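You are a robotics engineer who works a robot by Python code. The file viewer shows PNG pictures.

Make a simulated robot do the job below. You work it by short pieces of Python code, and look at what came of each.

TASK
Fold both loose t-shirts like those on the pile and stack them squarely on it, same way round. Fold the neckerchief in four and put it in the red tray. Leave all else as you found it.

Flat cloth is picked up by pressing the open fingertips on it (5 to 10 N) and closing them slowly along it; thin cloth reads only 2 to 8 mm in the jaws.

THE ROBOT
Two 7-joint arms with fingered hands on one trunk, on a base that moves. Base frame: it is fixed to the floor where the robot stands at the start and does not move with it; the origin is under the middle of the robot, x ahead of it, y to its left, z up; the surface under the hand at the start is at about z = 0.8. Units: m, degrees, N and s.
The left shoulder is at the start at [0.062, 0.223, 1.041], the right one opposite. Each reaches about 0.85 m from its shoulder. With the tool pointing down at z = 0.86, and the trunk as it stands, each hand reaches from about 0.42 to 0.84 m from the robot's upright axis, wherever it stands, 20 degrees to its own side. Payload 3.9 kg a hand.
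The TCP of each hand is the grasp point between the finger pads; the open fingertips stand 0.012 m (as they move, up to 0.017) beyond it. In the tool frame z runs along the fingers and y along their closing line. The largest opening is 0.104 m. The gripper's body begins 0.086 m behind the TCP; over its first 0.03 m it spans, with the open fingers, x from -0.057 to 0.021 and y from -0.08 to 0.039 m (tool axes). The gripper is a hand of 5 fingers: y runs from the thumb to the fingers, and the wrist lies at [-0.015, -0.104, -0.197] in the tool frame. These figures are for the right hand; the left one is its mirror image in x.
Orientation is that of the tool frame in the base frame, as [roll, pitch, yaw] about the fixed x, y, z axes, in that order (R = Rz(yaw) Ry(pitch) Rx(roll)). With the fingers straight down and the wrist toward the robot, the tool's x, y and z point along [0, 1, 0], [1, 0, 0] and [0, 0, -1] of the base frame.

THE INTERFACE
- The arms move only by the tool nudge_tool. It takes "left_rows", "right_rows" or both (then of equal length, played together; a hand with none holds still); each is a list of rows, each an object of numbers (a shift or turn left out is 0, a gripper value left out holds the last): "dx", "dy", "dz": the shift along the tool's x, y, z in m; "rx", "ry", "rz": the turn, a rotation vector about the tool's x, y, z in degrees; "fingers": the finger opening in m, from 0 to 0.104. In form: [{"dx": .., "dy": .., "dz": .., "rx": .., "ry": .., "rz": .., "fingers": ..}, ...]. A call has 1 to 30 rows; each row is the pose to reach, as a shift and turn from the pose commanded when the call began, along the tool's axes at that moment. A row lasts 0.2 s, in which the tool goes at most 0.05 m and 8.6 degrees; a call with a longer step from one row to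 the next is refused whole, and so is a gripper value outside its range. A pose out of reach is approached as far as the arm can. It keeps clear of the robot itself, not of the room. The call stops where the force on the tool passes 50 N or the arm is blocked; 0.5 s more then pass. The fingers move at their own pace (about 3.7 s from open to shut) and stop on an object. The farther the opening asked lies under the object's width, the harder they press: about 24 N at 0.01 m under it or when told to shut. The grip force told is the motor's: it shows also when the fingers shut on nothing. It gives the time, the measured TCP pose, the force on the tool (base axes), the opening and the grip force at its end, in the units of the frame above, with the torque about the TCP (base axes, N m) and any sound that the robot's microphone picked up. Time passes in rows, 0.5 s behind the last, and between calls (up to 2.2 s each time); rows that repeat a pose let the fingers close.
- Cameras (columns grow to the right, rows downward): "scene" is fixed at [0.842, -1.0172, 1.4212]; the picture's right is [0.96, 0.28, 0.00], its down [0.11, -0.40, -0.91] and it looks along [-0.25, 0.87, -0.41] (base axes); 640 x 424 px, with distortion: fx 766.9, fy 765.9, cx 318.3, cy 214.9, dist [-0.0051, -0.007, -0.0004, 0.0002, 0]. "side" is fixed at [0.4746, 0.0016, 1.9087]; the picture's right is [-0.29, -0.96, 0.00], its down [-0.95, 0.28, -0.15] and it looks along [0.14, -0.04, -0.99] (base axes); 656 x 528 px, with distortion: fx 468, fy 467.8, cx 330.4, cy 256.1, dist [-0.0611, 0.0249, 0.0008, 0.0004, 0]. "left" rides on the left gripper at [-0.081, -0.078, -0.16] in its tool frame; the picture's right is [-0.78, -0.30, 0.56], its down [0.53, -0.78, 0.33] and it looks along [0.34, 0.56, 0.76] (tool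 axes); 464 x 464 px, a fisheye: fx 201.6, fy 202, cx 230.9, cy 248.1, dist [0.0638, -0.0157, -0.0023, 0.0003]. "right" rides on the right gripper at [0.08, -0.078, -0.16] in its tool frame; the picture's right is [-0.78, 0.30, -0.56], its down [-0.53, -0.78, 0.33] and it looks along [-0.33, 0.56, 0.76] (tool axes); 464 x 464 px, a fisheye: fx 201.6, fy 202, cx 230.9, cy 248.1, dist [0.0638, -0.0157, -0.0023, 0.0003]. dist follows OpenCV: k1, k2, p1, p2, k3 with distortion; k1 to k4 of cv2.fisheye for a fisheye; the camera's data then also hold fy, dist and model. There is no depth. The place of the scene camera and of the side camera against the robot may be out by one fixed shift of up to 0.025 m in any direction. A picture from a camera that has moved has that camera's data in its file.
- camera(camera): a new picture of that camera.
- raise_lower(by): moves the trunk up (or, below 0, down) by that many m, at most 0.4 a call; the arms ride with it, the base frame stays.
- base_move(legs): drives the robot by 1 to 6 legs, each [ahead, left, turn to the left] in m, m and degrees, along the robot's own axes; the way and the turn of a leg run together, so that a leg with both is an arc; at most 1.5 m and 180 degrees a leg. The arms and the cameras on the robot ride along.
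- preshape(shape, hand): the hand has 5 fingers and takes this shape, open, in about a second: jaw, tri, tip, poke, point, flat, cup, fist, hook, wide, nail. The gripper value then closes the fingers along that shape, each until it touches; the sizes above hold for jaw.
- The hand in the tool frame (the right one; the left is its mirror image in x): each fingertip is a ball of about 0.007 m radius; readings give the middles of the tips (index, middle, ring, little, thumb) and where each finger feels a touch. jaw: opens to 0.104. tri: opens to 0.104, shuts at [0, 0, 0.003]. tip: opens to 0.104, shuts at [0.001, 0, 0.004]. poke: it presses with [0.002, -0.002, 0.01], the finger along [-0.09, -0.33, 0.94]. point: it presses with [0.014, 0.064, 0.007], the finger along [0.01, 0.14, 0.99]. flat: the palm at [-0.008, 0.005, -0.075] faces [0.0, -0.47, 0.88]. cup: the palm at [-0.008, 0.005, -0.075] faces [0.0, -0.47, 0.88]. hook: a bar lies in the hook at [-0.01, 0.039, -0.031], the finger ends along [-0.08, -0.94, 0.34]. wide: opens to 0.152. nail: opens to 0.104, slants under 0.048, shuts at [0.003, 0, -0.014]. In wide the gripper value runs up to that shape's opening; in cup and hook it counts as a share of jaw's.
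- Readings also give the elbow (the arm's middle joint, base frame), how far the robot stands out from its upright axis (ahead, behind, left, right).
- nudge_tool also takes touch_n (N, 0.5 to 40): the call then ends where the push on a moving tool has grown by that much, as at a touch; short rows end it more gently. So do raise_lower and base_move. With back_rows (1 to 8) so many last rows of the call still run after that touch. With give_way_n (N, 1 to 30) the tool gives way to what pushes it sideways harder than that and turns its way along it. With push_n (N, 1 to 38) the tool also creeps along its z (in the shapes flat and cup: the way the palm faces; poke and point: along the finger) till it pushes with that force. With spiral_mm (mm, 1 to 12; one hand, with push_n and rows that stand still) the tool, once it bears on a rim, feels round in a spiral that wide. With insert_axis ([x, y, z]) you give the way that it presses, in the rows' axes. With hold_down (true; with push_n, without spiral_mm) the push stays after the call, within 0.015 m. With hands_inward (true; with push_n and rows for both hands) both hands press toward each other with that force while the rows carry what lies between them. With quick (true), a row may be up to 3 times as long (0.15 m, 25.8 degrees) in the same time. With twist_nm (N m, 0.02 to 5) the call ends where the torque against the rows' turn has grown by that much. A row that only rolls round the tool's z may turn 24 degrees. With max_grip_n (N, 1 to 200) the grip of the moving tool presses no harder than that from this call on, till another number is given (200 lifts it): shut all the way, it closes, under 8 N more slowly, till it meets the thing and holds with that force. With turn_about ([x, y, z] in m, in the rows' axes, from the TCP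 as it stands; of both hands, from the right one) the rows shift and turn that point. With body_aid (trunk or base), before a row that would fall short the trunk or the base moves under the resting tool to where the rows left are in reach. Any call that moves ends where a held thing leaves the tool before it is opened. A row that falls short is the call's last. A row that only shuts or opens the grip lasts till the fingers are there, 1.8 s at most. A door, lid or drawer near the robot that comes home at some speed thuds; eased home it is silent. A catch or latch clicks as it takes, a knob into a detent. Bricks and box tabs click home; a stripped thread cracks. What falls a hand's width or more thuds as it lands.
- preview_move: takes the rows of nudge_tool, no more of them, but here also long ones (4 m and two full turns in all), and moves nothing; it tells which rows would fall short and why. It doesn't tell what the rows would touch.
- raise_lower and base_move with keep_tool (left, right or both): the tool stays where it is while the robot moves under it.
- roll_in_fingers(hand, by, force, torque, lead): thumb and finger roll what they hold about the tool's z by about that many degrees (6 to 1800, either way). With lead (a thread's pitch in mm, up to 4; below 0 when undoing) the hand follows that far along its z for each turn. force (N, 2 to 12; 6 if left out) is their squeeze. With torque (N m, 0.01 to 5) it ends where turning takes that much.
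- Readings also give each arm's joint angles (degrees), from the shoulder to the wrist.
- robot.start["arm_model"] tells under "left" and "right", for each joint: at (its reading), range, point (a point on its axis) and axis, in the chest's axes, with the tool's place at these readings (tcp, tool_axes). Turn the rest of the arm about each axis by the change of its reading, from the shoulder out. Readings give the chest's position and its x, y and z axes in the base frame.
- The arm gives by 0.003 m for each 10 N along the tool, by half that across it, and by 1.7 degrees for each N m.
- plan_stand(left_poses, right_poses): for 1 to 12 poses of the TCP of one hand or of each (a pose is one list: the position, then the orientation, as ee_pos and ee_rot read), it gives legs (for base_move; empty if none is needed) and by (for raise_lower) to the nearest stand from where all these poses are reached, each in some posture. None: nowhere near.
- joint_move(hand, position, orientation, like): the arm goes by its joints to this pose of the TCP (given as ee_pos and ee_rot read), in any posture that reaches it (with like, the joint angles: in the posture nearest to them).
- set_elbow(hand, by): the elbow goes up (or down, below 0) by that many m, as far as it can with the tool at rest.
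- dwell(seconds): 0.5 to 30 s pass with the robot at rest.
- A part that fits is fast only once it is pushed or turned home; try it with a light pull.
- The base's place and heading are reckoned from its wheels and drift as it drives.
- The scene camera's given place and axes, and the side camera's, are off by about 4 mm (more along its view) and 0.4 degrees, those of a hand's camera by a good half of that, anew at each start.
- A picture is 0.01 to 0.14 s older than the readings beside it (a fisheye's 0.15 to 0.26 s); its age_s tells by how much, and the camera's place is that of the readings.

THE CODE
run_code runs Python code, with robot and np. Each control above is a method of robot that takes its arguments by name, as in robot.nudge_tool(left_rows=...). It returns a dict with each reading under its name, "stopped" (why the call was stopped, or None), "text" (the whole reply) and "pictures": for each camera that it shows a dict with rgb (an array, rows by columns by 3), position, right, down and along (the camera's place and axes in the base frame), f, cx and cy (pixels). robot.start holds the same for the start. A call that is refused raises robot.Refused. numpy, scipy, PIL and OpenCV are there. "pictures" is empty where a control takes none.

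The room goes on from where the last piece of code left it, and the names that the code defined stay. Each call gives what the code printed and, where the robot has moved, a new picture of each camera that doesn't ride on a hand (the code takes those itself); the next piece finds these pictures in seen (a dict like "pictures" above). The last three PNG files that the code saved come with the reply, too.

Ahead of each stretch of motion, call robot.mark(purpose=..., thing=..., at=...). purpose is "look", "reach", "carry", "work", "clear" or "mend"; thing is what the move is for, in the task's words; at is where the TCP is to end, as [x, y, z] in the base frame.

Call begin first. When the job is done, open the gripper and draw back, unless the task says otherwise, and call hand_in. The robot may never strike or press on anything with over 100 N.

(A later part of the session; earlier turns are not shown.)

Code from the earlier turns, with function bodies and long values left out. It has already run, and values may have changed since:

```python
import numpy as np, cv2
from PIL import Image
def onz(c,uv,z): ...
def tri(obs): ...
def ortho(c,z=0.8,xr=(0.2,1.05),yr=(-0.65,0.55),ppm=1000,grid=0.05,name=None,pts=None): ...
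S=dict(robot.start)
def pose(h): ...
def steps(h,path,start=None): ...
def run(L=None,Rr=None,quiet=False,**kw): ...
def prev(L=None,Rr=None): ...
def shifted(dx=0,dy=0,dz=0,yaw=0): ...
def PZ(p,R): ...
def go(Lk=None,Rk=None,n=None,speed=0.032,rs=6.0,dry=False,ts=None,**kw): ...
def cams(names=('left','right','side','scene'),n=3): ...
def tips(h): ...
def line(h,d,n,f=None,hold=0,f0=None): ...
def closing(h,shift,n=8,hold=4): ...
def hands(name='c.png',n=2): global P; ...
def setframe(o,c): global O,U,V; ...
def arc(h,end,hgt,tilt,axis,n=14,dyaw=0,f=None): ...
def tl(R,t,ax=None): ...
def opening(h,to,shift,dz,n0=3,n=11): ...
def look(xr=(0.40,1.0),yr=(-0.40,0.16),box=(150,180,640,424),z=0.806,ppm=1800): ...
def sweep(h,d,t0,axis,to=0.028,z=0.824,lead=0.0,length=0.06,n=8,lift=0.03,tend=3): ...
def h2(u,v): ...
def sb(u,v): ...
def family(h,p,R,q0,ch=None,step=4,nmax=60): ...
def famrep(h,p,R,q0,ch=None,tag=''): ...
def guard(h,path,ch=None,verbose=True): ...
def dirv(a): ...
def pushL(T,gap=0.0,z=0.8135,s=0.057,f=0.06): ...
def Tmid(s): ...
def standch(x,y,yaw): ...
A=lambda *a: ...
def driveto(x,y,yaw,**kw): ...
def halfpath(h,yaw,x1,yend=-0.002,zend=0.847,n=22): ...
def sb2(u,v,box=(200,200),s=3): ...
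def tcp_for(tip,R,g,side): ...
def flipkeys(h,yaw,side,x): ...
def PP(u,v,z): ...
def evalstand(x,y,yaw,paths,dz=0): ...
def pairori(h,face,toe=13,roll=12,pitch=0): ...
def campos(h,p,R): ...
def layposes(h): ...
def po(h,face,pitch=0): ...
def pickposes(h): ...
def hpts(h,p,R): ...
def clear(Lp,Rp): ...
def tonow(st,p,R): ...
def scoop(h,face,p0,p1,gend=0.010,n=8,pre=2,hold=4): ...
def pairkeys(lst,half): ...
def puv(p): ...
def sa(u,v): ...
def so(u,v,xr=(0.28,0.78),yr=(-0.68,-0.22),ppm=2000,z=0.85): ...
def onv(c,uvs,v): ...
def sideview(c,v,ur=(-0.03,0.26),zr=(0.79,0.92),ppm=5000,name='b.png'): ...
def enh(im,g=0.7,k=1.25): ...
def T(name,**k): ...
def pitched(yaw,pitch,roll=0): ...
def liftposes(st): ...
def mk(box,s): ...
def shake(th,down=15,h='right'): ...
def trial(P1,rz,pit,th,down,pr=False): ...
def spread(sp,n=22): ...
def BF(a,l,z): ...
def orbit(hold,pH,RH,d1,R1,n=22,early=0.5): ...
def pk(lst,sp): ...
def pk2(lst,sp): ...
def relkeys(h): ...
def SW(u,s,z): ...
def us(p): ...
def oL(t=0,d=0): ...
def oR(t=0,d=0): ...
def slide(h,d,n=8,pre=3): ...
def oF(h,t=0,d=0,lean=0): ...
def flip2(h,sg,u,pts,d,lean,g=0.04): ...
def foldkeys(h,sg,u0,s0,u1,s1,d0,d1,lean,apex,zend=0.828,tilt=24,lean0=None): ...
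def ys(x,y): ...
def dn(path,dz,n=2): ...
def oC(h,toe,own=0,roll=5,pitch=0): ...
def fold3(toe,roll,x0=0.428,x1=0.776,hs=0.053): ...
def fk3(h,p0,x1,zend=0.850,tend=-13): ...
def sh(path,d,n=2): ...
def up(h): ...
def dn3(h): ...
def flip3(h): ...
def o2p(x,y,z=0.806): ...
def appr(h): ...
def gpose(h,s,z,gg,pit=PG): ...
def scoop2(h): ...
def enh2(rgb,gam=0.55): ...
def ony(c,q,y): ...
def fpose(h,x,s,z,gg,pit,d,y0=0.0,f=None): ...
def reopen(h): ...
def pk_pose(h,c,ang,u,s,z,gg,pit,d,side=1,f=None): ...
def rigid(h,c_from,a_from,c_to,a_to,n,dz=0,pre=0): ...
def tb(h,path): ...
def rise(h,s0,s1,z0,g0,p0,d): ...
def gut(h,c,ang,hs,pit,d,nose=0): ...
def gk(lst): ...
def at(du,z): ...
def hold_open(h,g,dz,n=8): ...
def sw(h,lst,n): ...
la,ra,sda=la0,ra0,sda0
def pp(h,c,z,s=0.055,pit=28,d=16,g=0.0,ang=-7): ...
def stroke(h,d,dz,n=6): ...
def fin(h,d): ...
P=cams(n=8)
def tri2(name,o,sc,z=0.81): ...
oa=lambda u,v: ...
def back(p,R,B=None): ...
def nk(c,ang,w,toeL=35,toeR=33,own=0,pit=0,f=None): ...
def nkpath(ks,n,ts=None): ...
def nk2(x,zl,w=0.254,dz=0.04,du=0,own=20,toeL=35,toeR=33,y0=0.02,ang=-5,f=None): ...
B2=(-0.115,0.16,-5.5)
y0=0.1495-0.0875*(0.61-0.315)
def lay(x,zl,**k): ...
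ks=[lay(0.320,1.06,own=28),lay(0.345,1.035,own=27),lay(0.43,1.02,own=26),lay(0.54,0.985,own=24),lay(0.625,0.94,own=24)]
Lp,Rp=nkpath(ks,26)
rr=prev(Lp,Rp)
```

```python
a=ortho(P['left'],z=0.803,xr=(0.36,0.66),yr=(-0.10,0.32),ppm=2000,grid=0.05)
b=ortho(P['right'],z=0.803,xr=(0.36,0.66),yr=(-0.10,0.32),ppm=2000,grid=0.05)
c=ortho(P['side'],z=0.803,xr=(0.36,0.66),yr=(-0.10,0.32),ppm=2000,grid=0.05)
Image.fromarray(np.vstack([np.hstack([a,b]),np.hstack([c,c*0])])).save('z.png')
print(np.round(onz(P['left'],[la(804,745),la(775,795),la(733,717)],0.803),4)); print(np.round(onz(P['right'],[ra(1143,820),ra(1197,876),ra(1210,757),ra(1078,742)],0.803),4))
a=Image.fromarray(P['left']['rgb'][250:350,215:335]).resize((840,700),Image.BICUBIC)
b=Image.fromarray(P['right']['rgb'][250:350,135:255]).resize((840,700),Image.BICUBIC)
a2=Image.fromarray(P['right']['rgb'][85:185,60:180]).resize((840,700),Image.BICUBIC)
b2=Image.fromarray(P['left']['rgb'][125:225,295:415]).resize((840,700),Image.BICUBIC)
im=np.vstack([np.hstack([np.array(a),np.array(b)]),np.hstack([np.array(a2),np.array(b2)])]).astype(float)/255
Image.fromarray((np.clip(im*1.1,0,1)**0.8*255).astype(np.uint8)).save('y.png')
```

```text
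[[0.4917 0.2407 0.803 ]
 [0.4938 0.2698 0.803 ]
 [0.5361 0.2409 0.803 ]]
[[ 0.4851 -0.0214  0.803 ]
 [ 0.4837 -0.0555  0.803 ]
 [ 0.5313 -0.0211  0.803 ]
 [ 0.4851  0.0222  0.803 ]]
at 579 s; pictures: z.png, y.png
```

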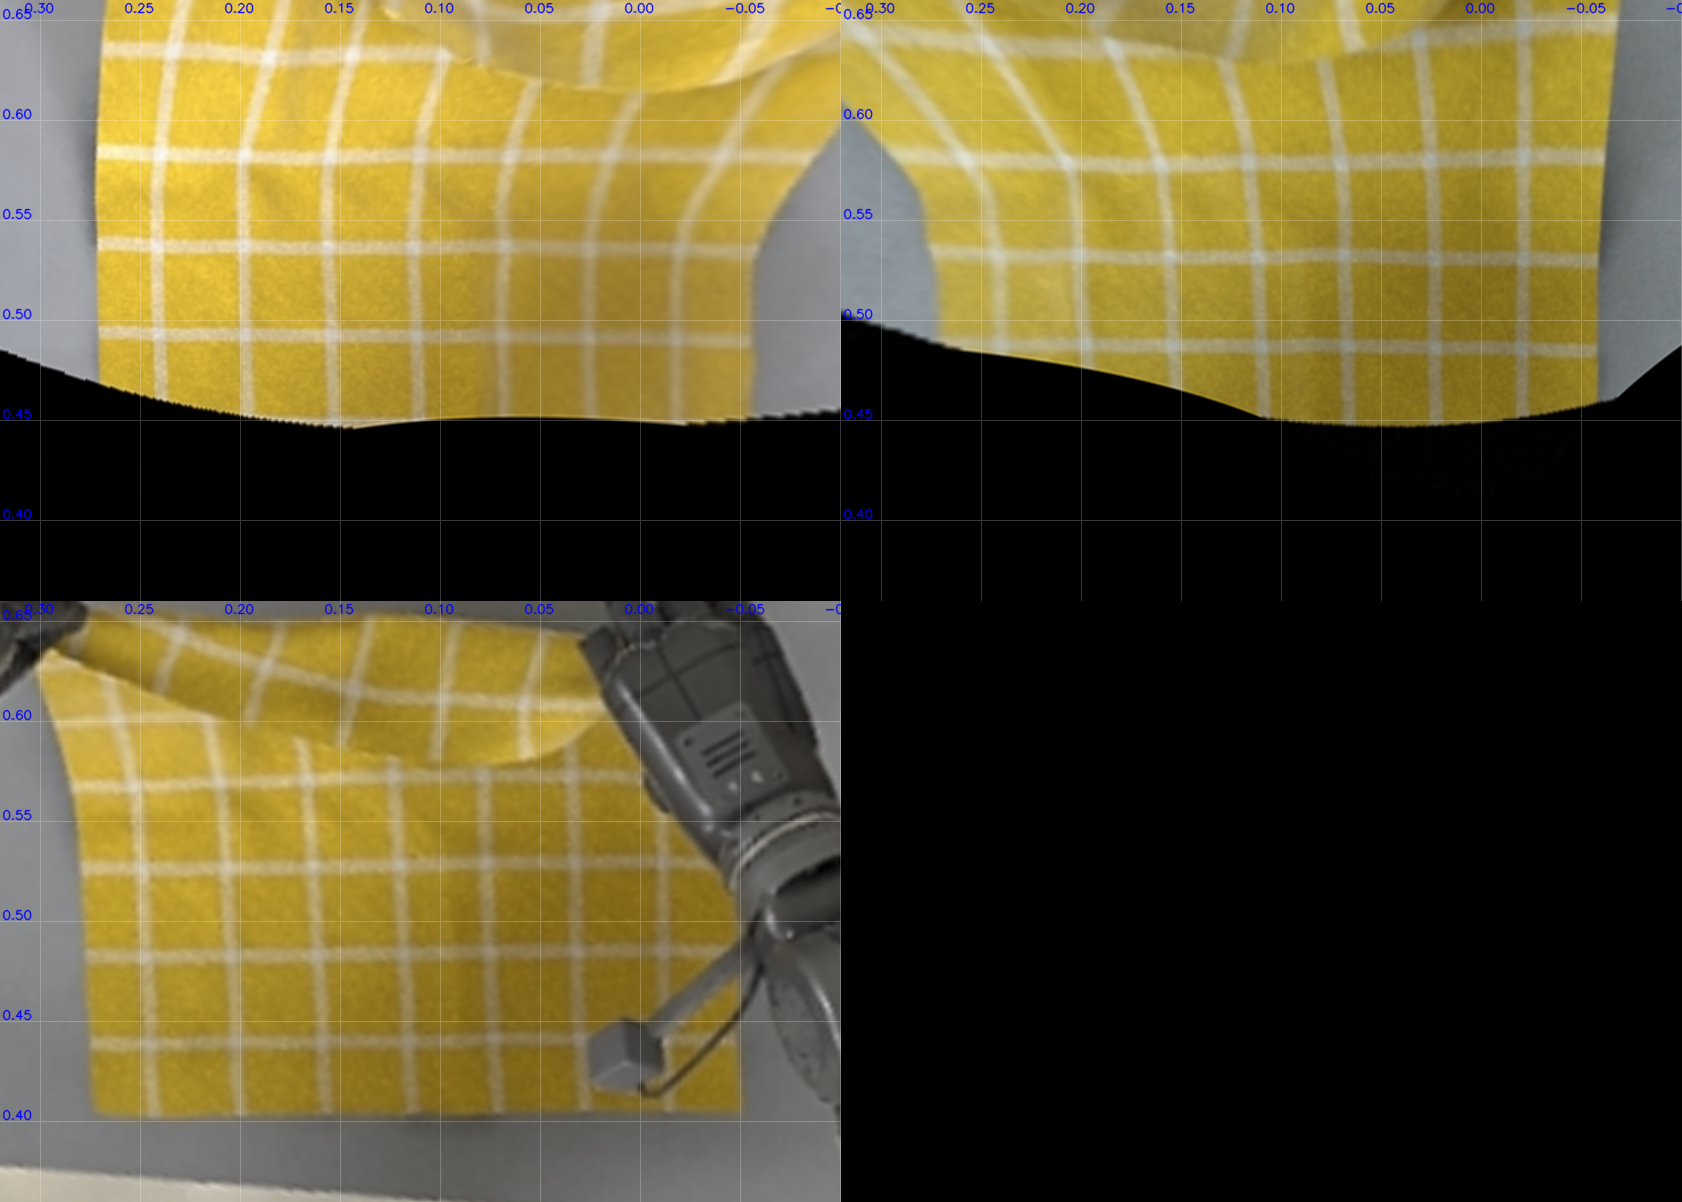

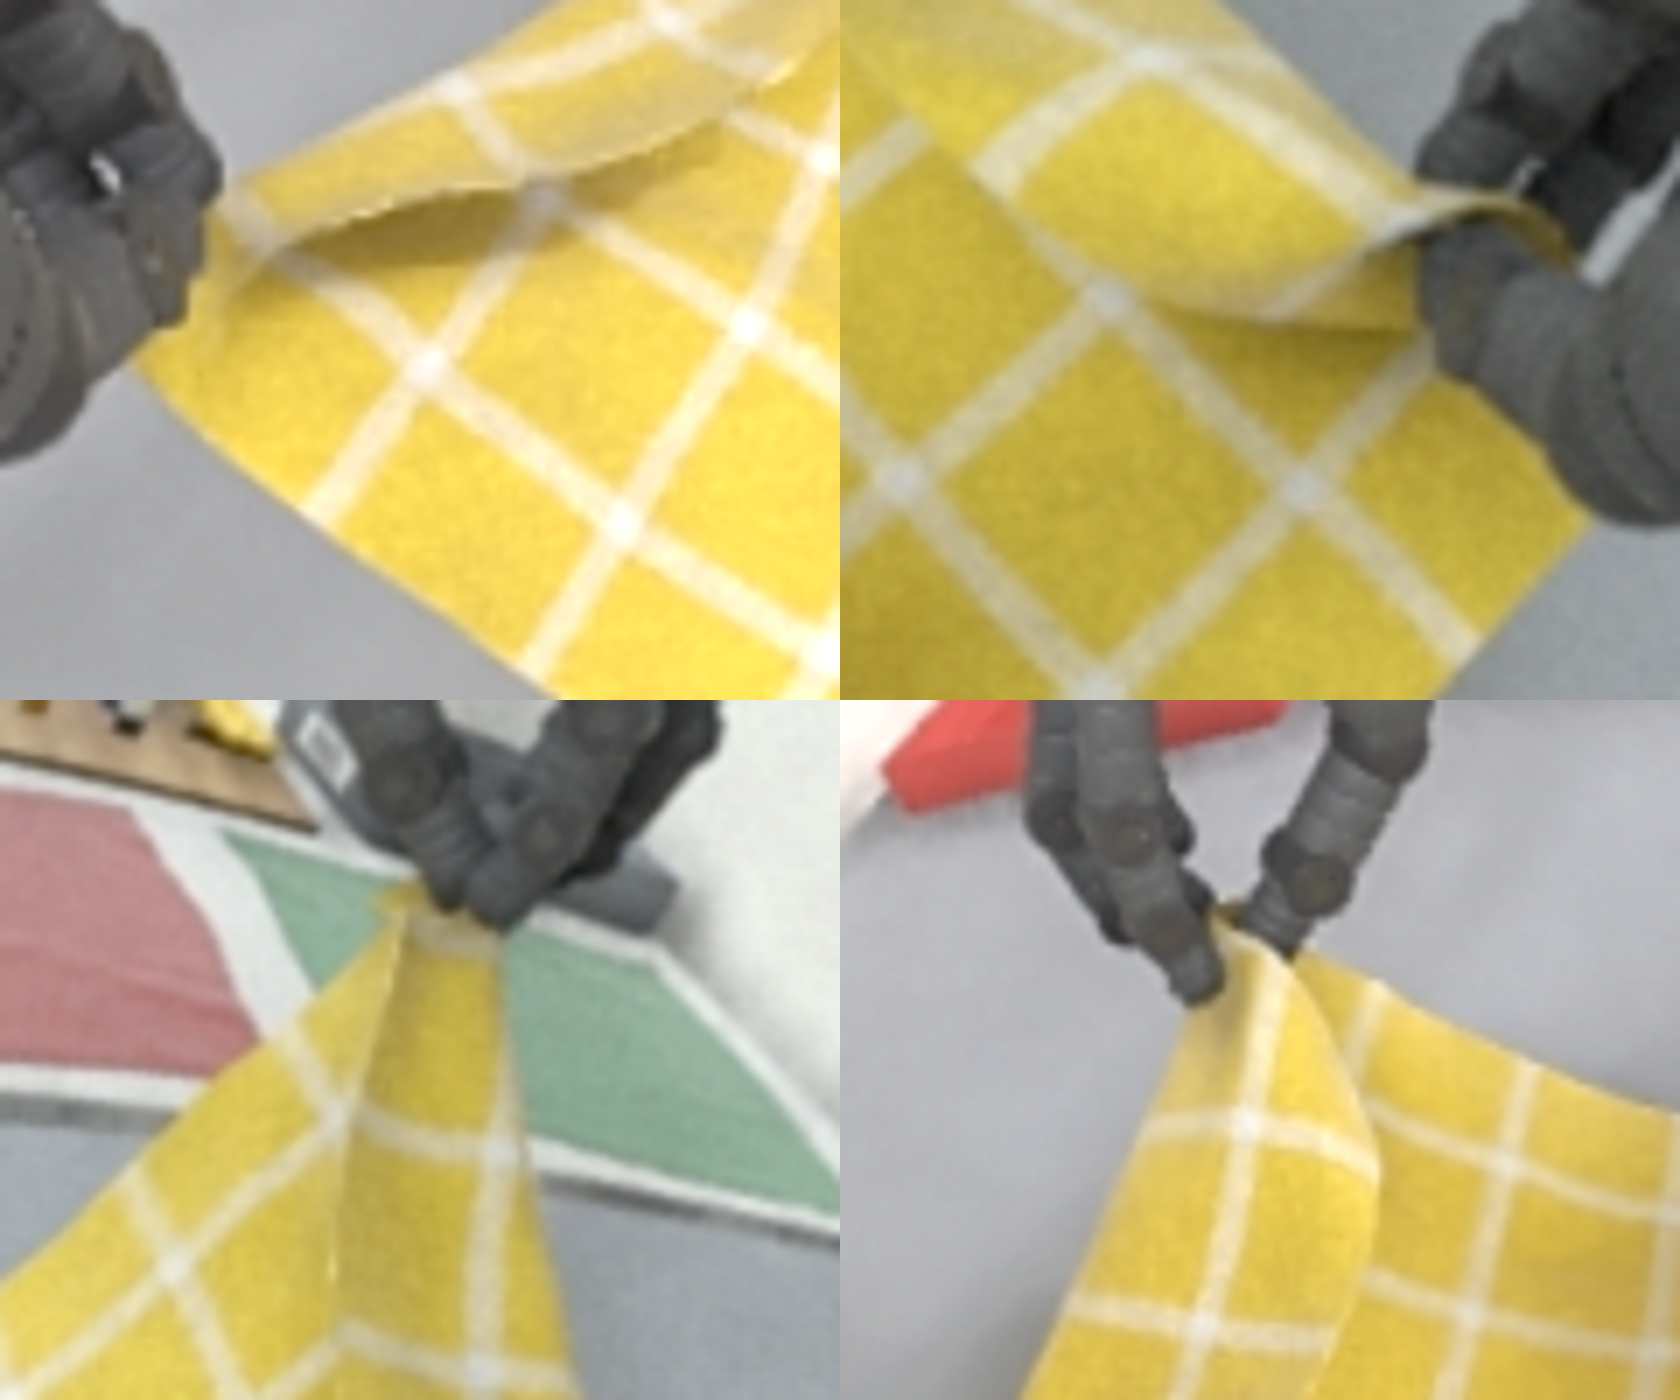

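```python
def kk(xl,zl,xr_,zr,own,yl=0.245,yr=-0.022,tl=35,tr=33):
    return {'left':(A(xl,yl,zl),pitched(-1-tl,own),None),'right':(A(xr_,yr,zr),pitched(-1+tr,own),None)}
ks=[kk(0.57,0.925,0.565,0.889,16,0.249,-0.014),kk(0.49,0.895,0.505,0.869,7,0.246,-0.020),kk(0.428,0.846,0.453,0.841,0,0.244,-0.023)]
Lp,Rp=nkpath(ks,16)
print(steps('left',Lp),steps('right',Rp)); guard('left',Lp); guard('right',Rp); rr=prev(Lp,Rp)
if 'every row' in rr['text']:
    robot.mark(purpose='work',thing='fold the neckerchief in half',at=[float(x) for x in Rp[-1][0]])
    r=run(Lp,Rp)
    look(xr=(0.30,0.70),yr=(-0.12,0.40),box=(150,140,400,340),z=0.803,ppm=1800)
```

```text
[np.float64(0.01806825191500842), np.float64(2.287884131854871)] [np.float64(0.013511367035600732), np.float64(2.3211046754938347)]
left margins [ 99  48  79  46  82  56 146] elbow z>=1.03 wrist z>=1.04 err 0.000 end q [ 62  41 -68  98  53 -59  25]
right margins [101  42  79  47  89  60 153] elbow z>=1.03 wrist z>=1.04 err 0.000 end q [ 65  36 -68  83  63 -55   7]
every row is in reach
left fingertips at the last pose, as now bent (base frame): [[0.431, 0.235, 0.842], [0.442, 0.248, 0.843], [0.448, 0.265, 0.846], [0.458, 0.276, 0.858], [0.427, 0.244, 0.846]]
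right fingertips at the last pose, as now bent (base frame): [[0.459, -0.012, 0.837], [0.467, -0.026, 0.838], [0.473, -0.044, 0.841], [0.482, -0.054, 0.853], [0.449, -0.025, 0.841]]
left [0.4272 0.2444 0.8467] [179.8, 0.0, 54.0] F [-0.1, 0.2, 0.0] gap 0.0034 grip 13.8 q [62.5, 41.6, -68.6, 99.1, 53.0, -59.2, 25.3]
right [ 0.4523 -0.0233  0.8418] [-179.8, 0.0, 122.0] F [0.0, -0.1, 0.3] gap 0.0081 grip 13.9 q [66.2, 36.2, -69.3, 83.8, 63.8, -54.9, 7.6]
at 583 s; pictures: scene, side, c.png, a.png, b.png
```

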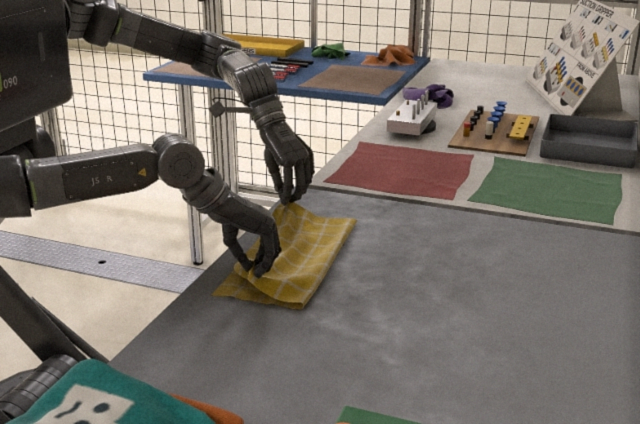

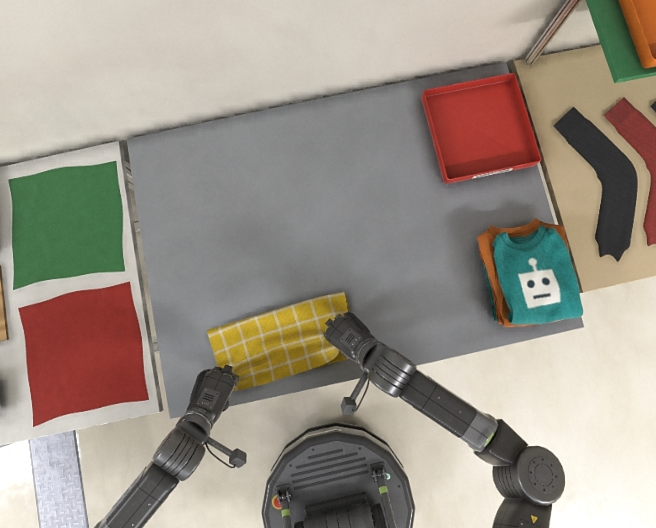

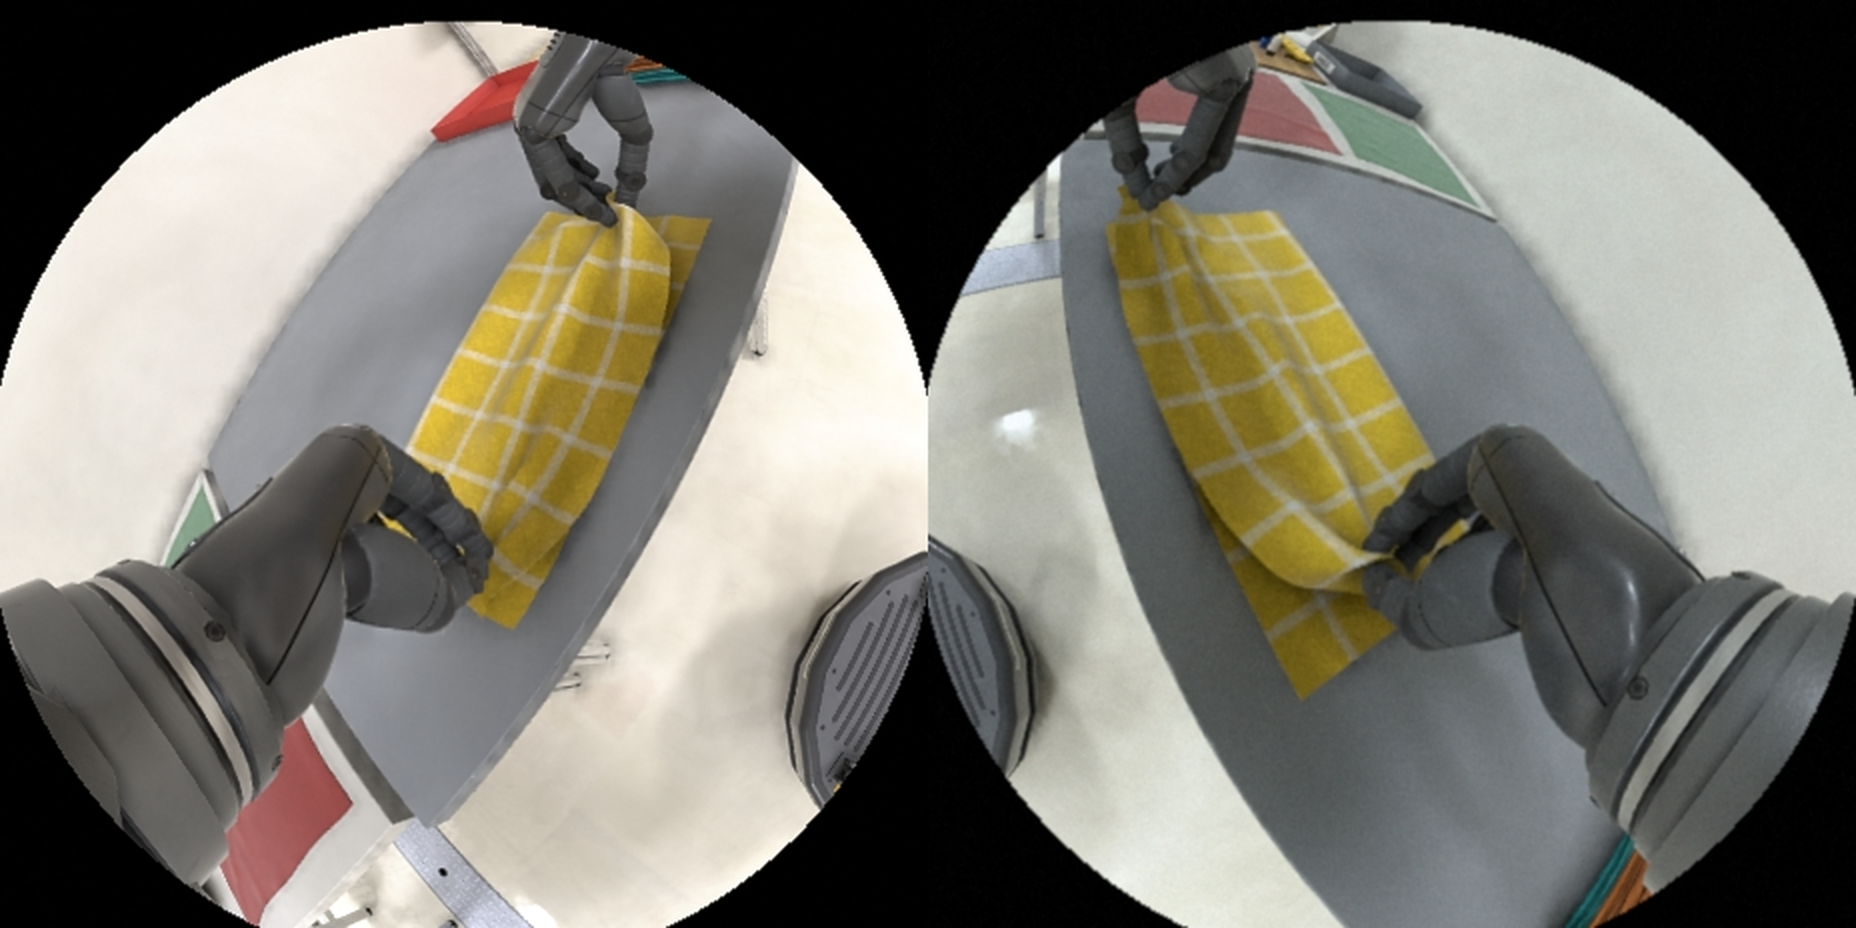

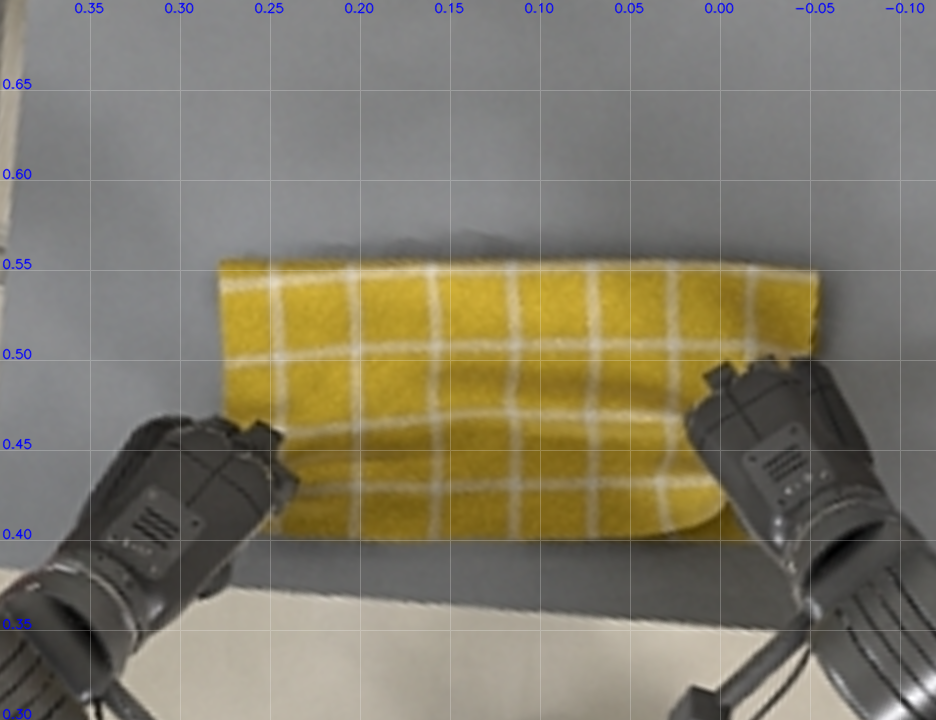

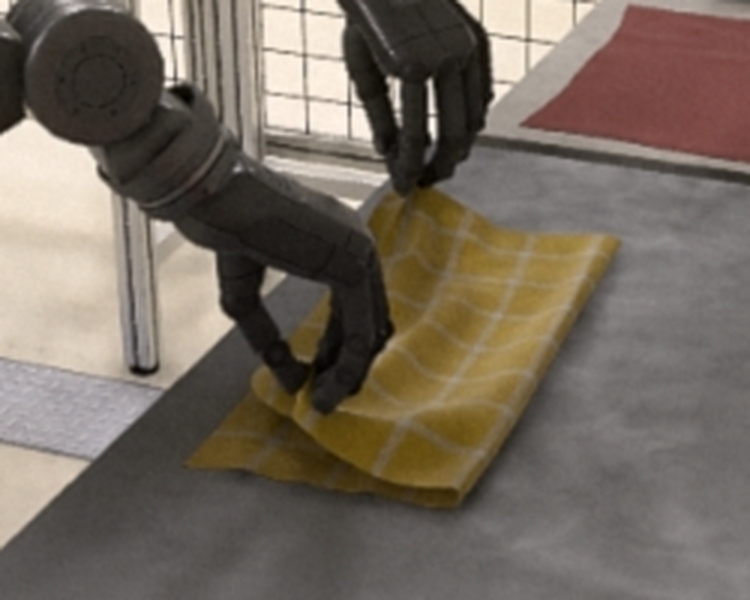

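```python
print(np.round(onz(P['left'],[la(513,629)],0.802),4),np.round(onz(P['right'],[ra(1302,700)],0.802),4))
ks=[kk(0.424,0.828,0.452,0.826,0,0.245,-0.024),kk(0.429,0.817,0.456,0.818,0,0.245,-0.024)]
Lp,Rp=nkpath(ks,6)
robot.mark(purpose='work',thing='fold the neckerchief in half',at=[float(x) for x in Rp[-1][0]])
r=run(Lp,Rp,quiet=True)
def unpleat(h,g,frac=0.8,n=10,pre=2,lag=2,post=2):
    p,R=pose(h); y=R.apply([0,1,0]); y[2]=0; g0=S[h+'_finger_gap']; out=[(p,R,None)]*pre
    for i in range(1,n+post+1):
        s=min(1,i/n); s2=np.clip((i-lag)/n,0,1)
        out.append((p-y*frac*(g-g0)/2*s2,R,max(0.015,g*s)))
    return out
r=run(unpleat('left',0.03),unpleat('right',0.05),push_n=2)
print(tips('left'),tips('right'))
look(xr=(0.30,0.70),yr=(-0.12,0.40),box=(150,140,400,340),z=0.803,ppm=1800)
```

```text
[[0.4136 0.2661 0.802 ]] [[ 0.3967 -0.0605  0.802 ]]
left [0.4208 0.251  0.8131] [-179.9, -0.2, 54.0] F [0.1, -0.3, 2.5] gap 0.0312 grip 0.1 q [58.8, 42.1, -69.3, 98.1, 50.2, -55.7, 25.0]
right [ 0.442  -0.0332  0.812 ] [179.8, 0.1, 122.1] F [0.2, 0.7, 3.0] gap 0.0486 grip 0.0 q [62.4, 37.8, -69.4, 84.3, 62.1, -51.3, 6.9]
[[0.437  0.2322 0.8094]
 [0.445  0.2467 0.8093]
 [0.4554 0.2598 0.8129]
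 [0.4658 0.2712 0.8252]
 [0.4023 0.2648 0.8104]] [[ 0.4649 -0.0119  0.8083]
 [ 0.475  -0.0249  0.8081]
 [ 0.483  -0.04    0.8122]
 [ 0.4943 -0.0508  0.8243]
 [ 0.4153 -0.0499  0.8092]]
at 588 s; pictures: scene, side, c.png, a.png, b.png
```

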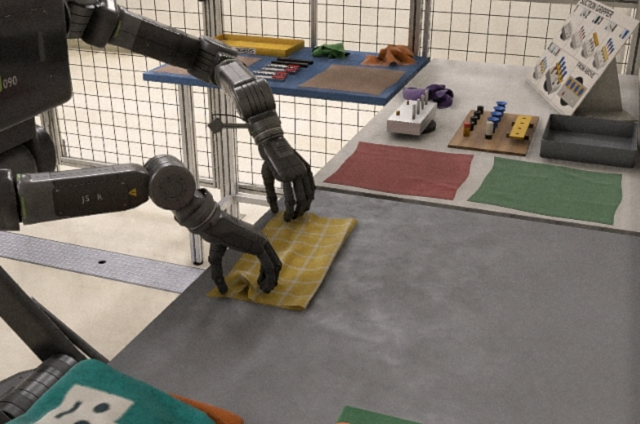

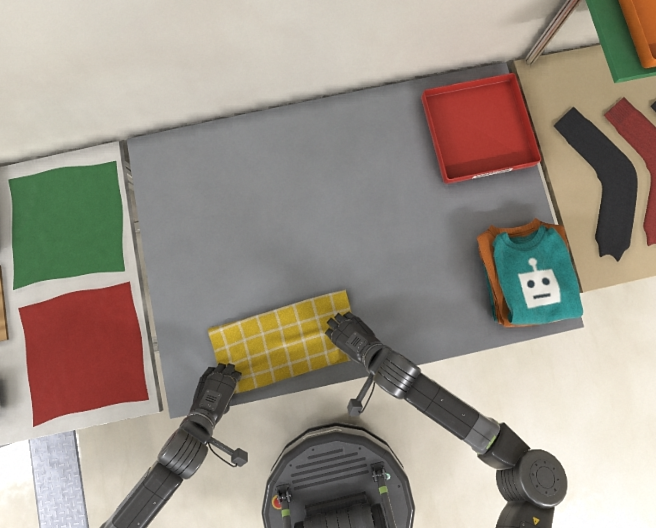

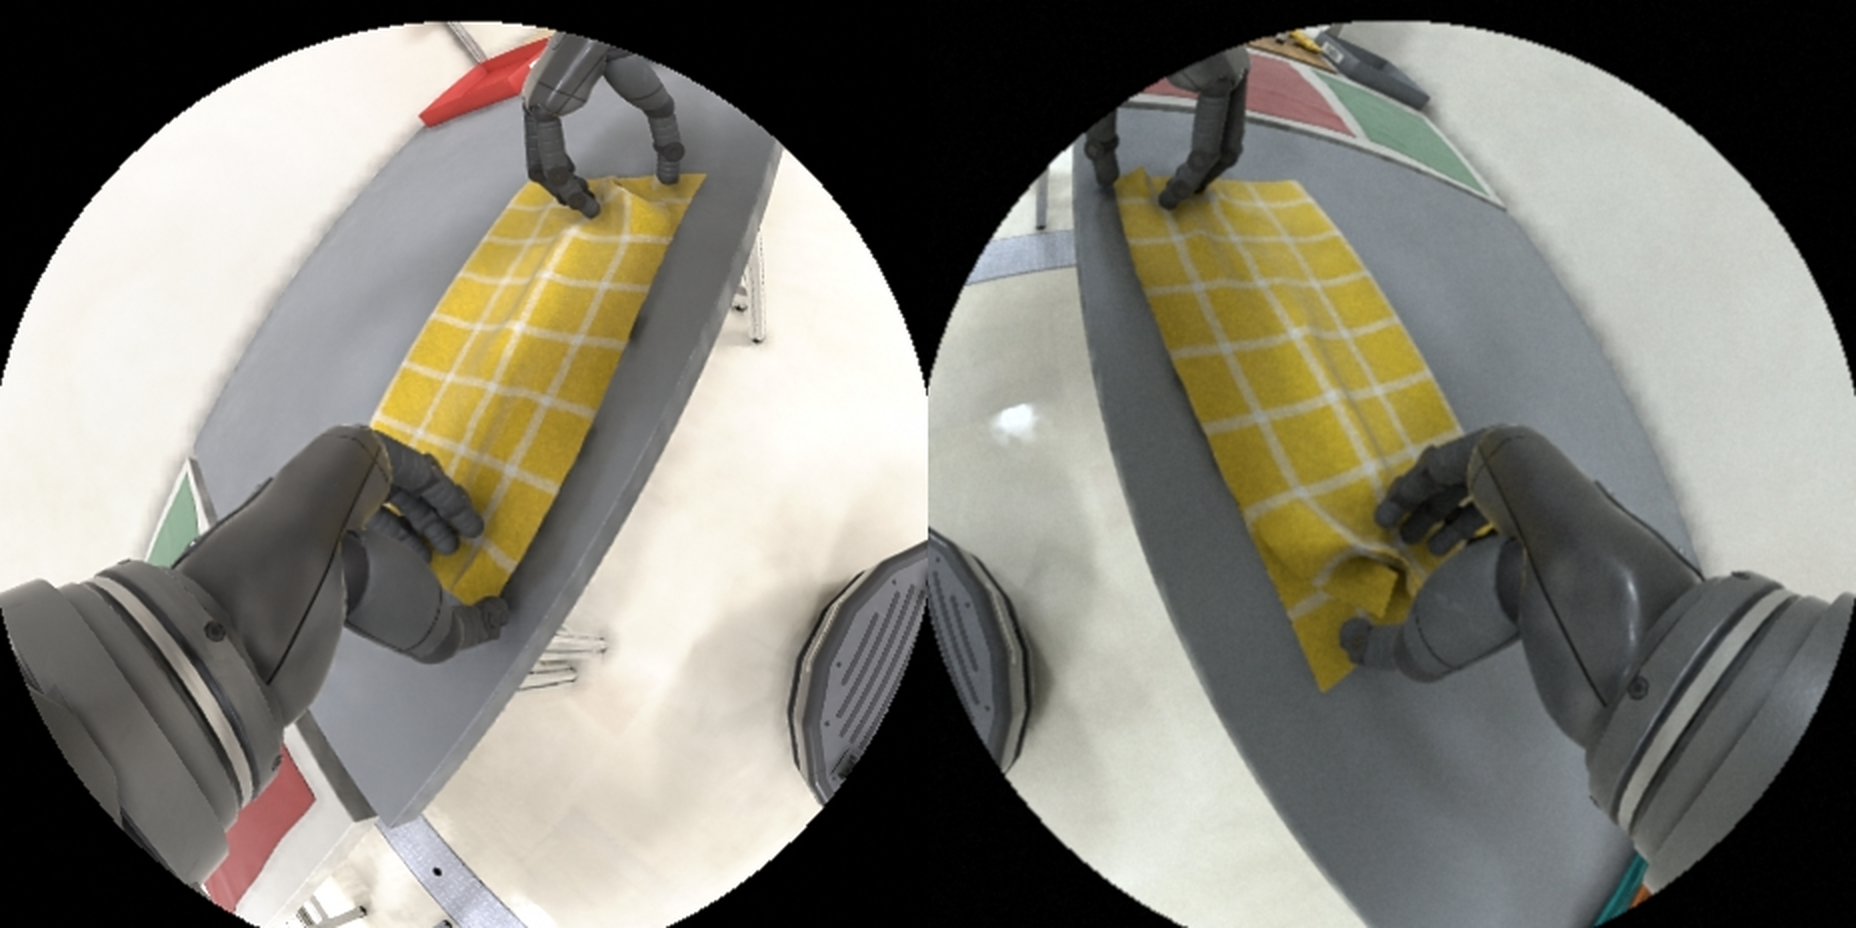

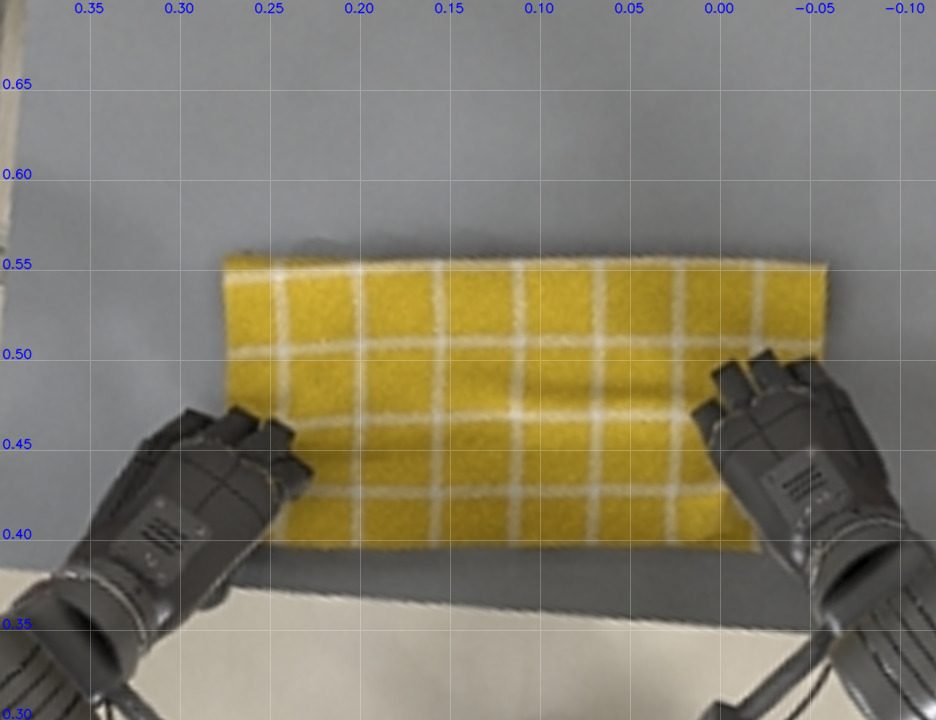

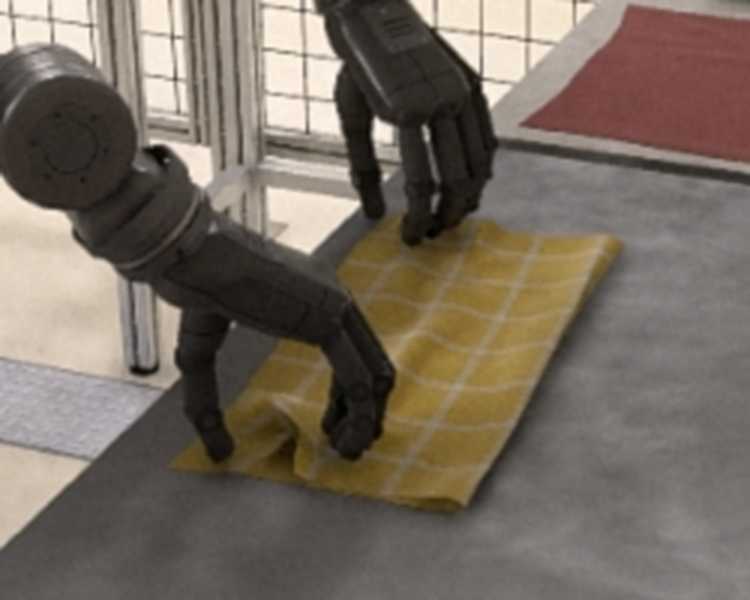

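```python
P=cams(n=8)
a=Image.fromarray(P['right']['rgb'][250:350,150:270]).resize((840,700),Image.BICUBIC)
b=Image.fromarray(P['left']['rgb'][70:130,280:352]).resize((840,700),Image.BICUBIC)
c=Image.fromarray(P['scene']['rgb'][262:312,205:265]).resize((840,700),Image.BICUBIC)
d=Image.fromarray(P['right']['rgb'][65:125,78:150]).resize((840,700),Image.BICUBIC)
im=np.vstack([np.hstack([np.array(a),np.array(b)]),np.hstack([np.array(c),np.array(d)])]).astype(float)/255
Image.fromarray((np.clip(im*1.15,0,1)**0.8*255).astype(np.uint8)).save('y.png')
```

```text
at 588 s; pictures: y.png
```

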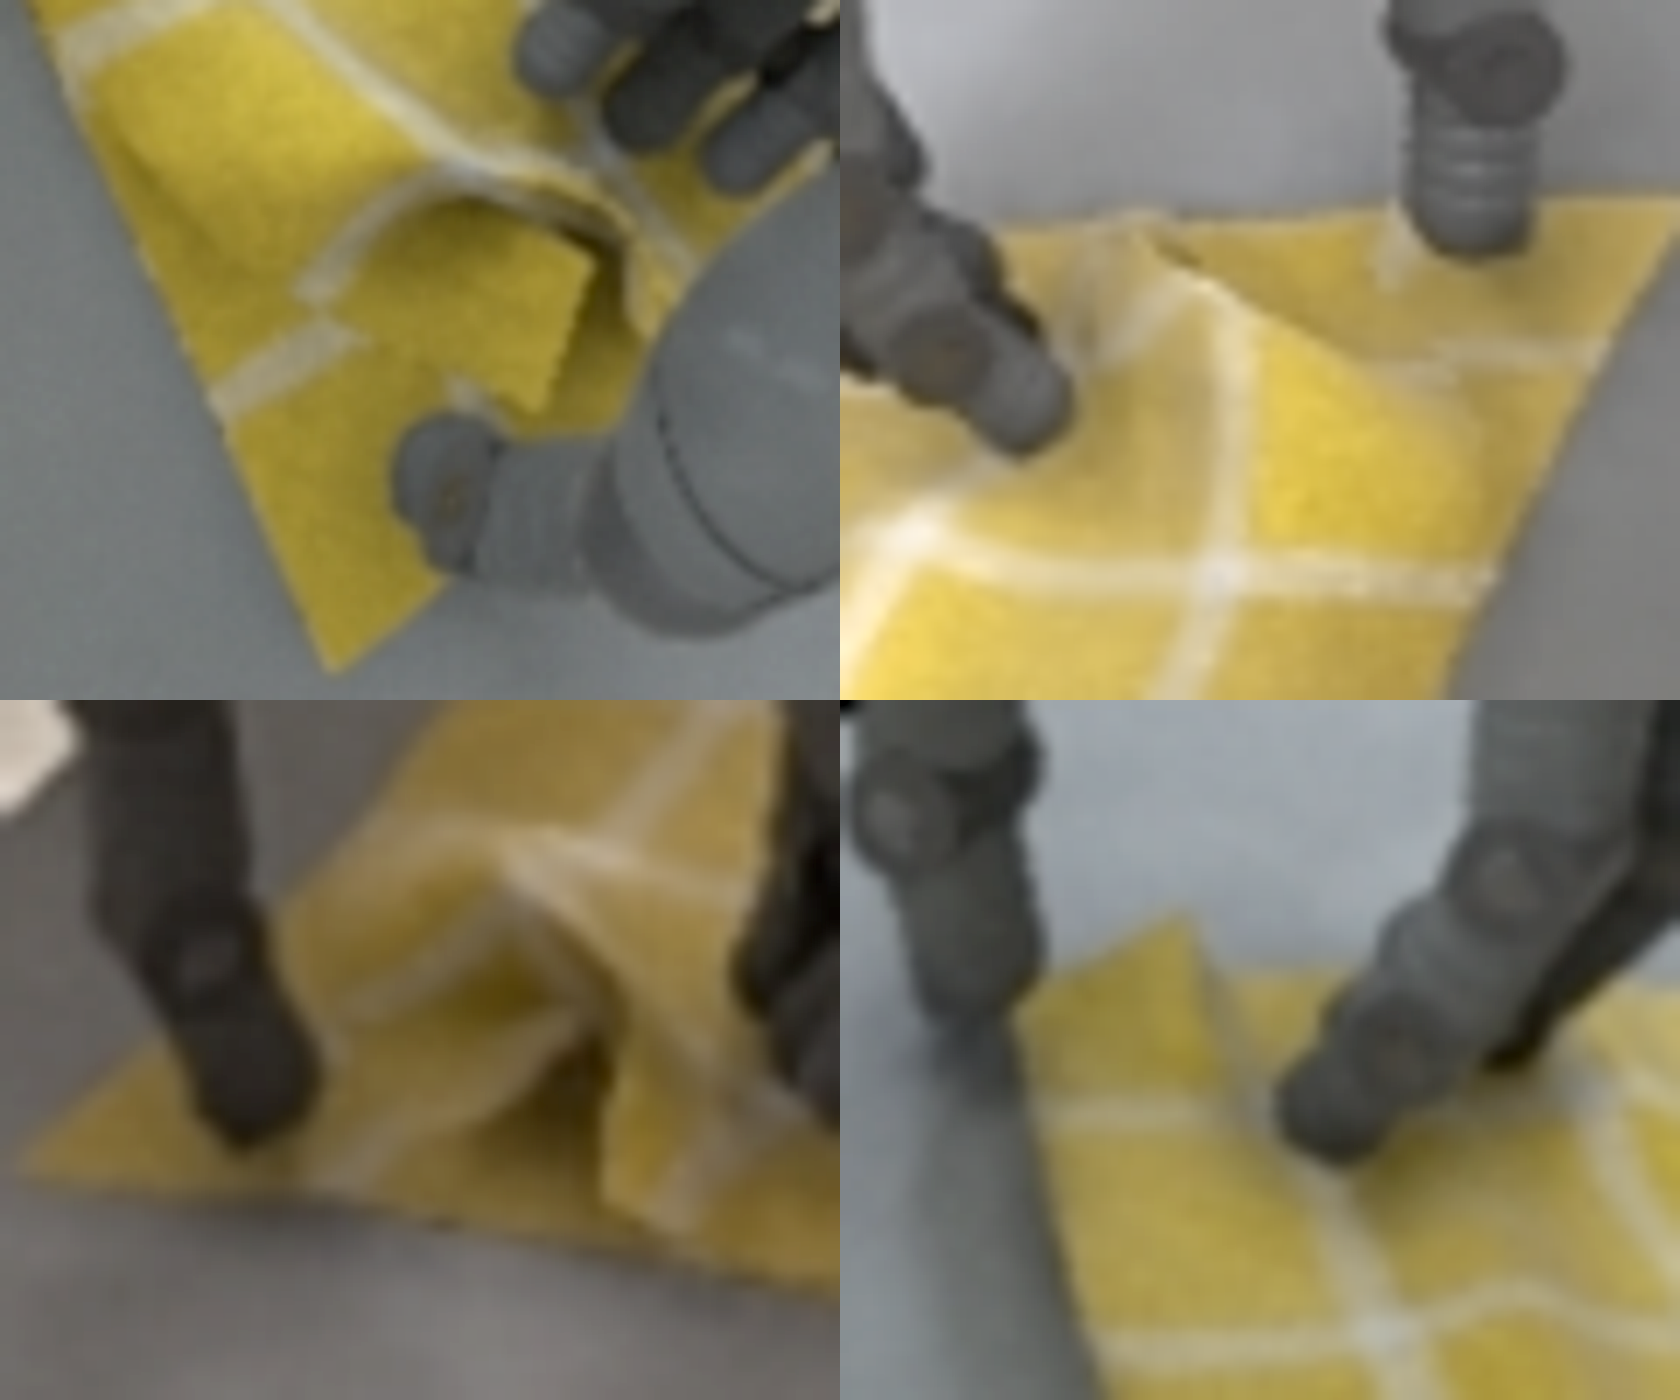

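```python
def tq(name,**k):
    X,e=tri([(P[c],uv) for c,uv in k.items()]); print(name,np.round(X,4),np.round(e,1)); return X
rr_=lambda u,v:(150+(u+.5)/7-.5,250+(v+.5)/7-.5); ll_=lambda u,v:(280+(u-840+.5)/11.667-.5,70+(v+.5)/11.667-.5); ss_=lambda u,v:(205+(u+.5)/14-.5,262+(v-700+.5)/14-.5)
print('tip on z',np.round(onz(P['right'],[rr_(540,413)],0.805),4),np.round(onz(P['right'],[rr_(540,413)],0.809),4))
print('edge stripe',np.round(onz(P['right'],[rr_(310,300)],0.805),4),'bottom corner',np.round(onz(P['right'],[rr_(333,675)],0.802),4))
tq('crest',right=rr_(455,165),left=ll_(1215,295))
tq('BR',right=rr_(333,675),scene=ss_(15,1170)); tq('crest',right=rr_(455,165),scene=ss_(515,850)); tq('kink',right=rr_(595,262),scene=ss_(590,1005)); tq('tip',right=rr_(540,413),scene=ss_(430,1120))
```

```text
tip on z [[ 0.433  -0.0526  0.805 ]] [[ 0.4306 -0.0515  0.809 ]]
edge stripe [[ 0.4118 -0.0219  0.805 ]] bottom corner [[ 0.3884 -0.0638  0.802 ]]
crest [ 0.438  -0.0163  0.8142] [[ 1.7 -1.2]
 [ 1.3  0.5]]
BR [ 0.3886 -0.0589  0.8115] [[ 1.8 -3.8]
 [-2.3  0.5]]
crest [ 0.43   -0.0125  0.8312] [[ 2.8 -5.7]
 [-2.9  1.8]]
kink [ 0.4461 -0.0333  0.8247] [[ 2.8 -5.8]
 [-3.3  2. ]]
tip [ 0.4318 -0.047   0.8162] [[ 2.7 -5.5]
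 [-3.3  1.5]]
at 588 s; pictures: none, as the robot has not moved
```

```python
t=tips('right'); F=(t[0]+t[1])/2
def fp(yaw,pit,g,f=None):
    R=pitched(yaw,pit); return (F-R.apply([-0.0025,g/2+0.0075,0.004]),R,g if f is None else f)
print(fp(32,0,0.0486)[0],pose('right')[0])
A_=[fp(32,-6,0.0486),fp(32,-12,0.0486),fp(32,-15,0.045),fp(32,-16,0.041),fp(32,-17,0.037),fp(32,-18,0.033),fp(32,-18,0.033),fp(32,-12,0.033),fp(32,-6,0.033),fp(32,-1,0.033),fp(32,2,0.033),fp(32,2,0.033)]
C_=[fp(32-5.5*s,2-0.7*s,0.033+0.033*s) for s in np.arange(1,11)/10]; C_+=[C_[-1]]
robot.mark(purpose='work',thing='smooth the corner of the neckerchief',at=[float(x) for x in C_[-1][0]])
r=run(None,A_+C_,push_n=3)
print(tips('right'))
look(xr=(0.30,0.70),yr=(-0.12,0.40),box=(150,200,350,340),z=0.803,ppm=1800)
```

```text
[ 0.4417 -0.0331  0.8122] [ 0.442  -0.0332  0.812 ]
left [0.4206 0.2511 0.8128] [-179.9, -0.2, 54.0] F [0.3, -0.6, 2.4] gap 0.0312 grip 0.1 q [58.8, 42.0, -69.4, 98.0, 50.2, -55.7, 25.0]
right [ 0.432  -0.0348  0.8124] [179.1, 0.3, 116.5] F [-0.5, -0.4, 3.9] gap 0.058 grip 0.1 q [59.9, 39.2, -67.8, 89.3, 54.3, -52.9, 17.2]
[[ 0.4601 -0.0144  0.8087]
 [ 0.4691 -0.0287  0.8106]
 [ 0.4742 -0.0442  0.8134]
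 [ 0.4822 -0.0574  0.8253]
 [ 0.4003 -0.0513  0.8088]]
at 594 s; pictures: scene, side, c.png, a.png, b.png
```

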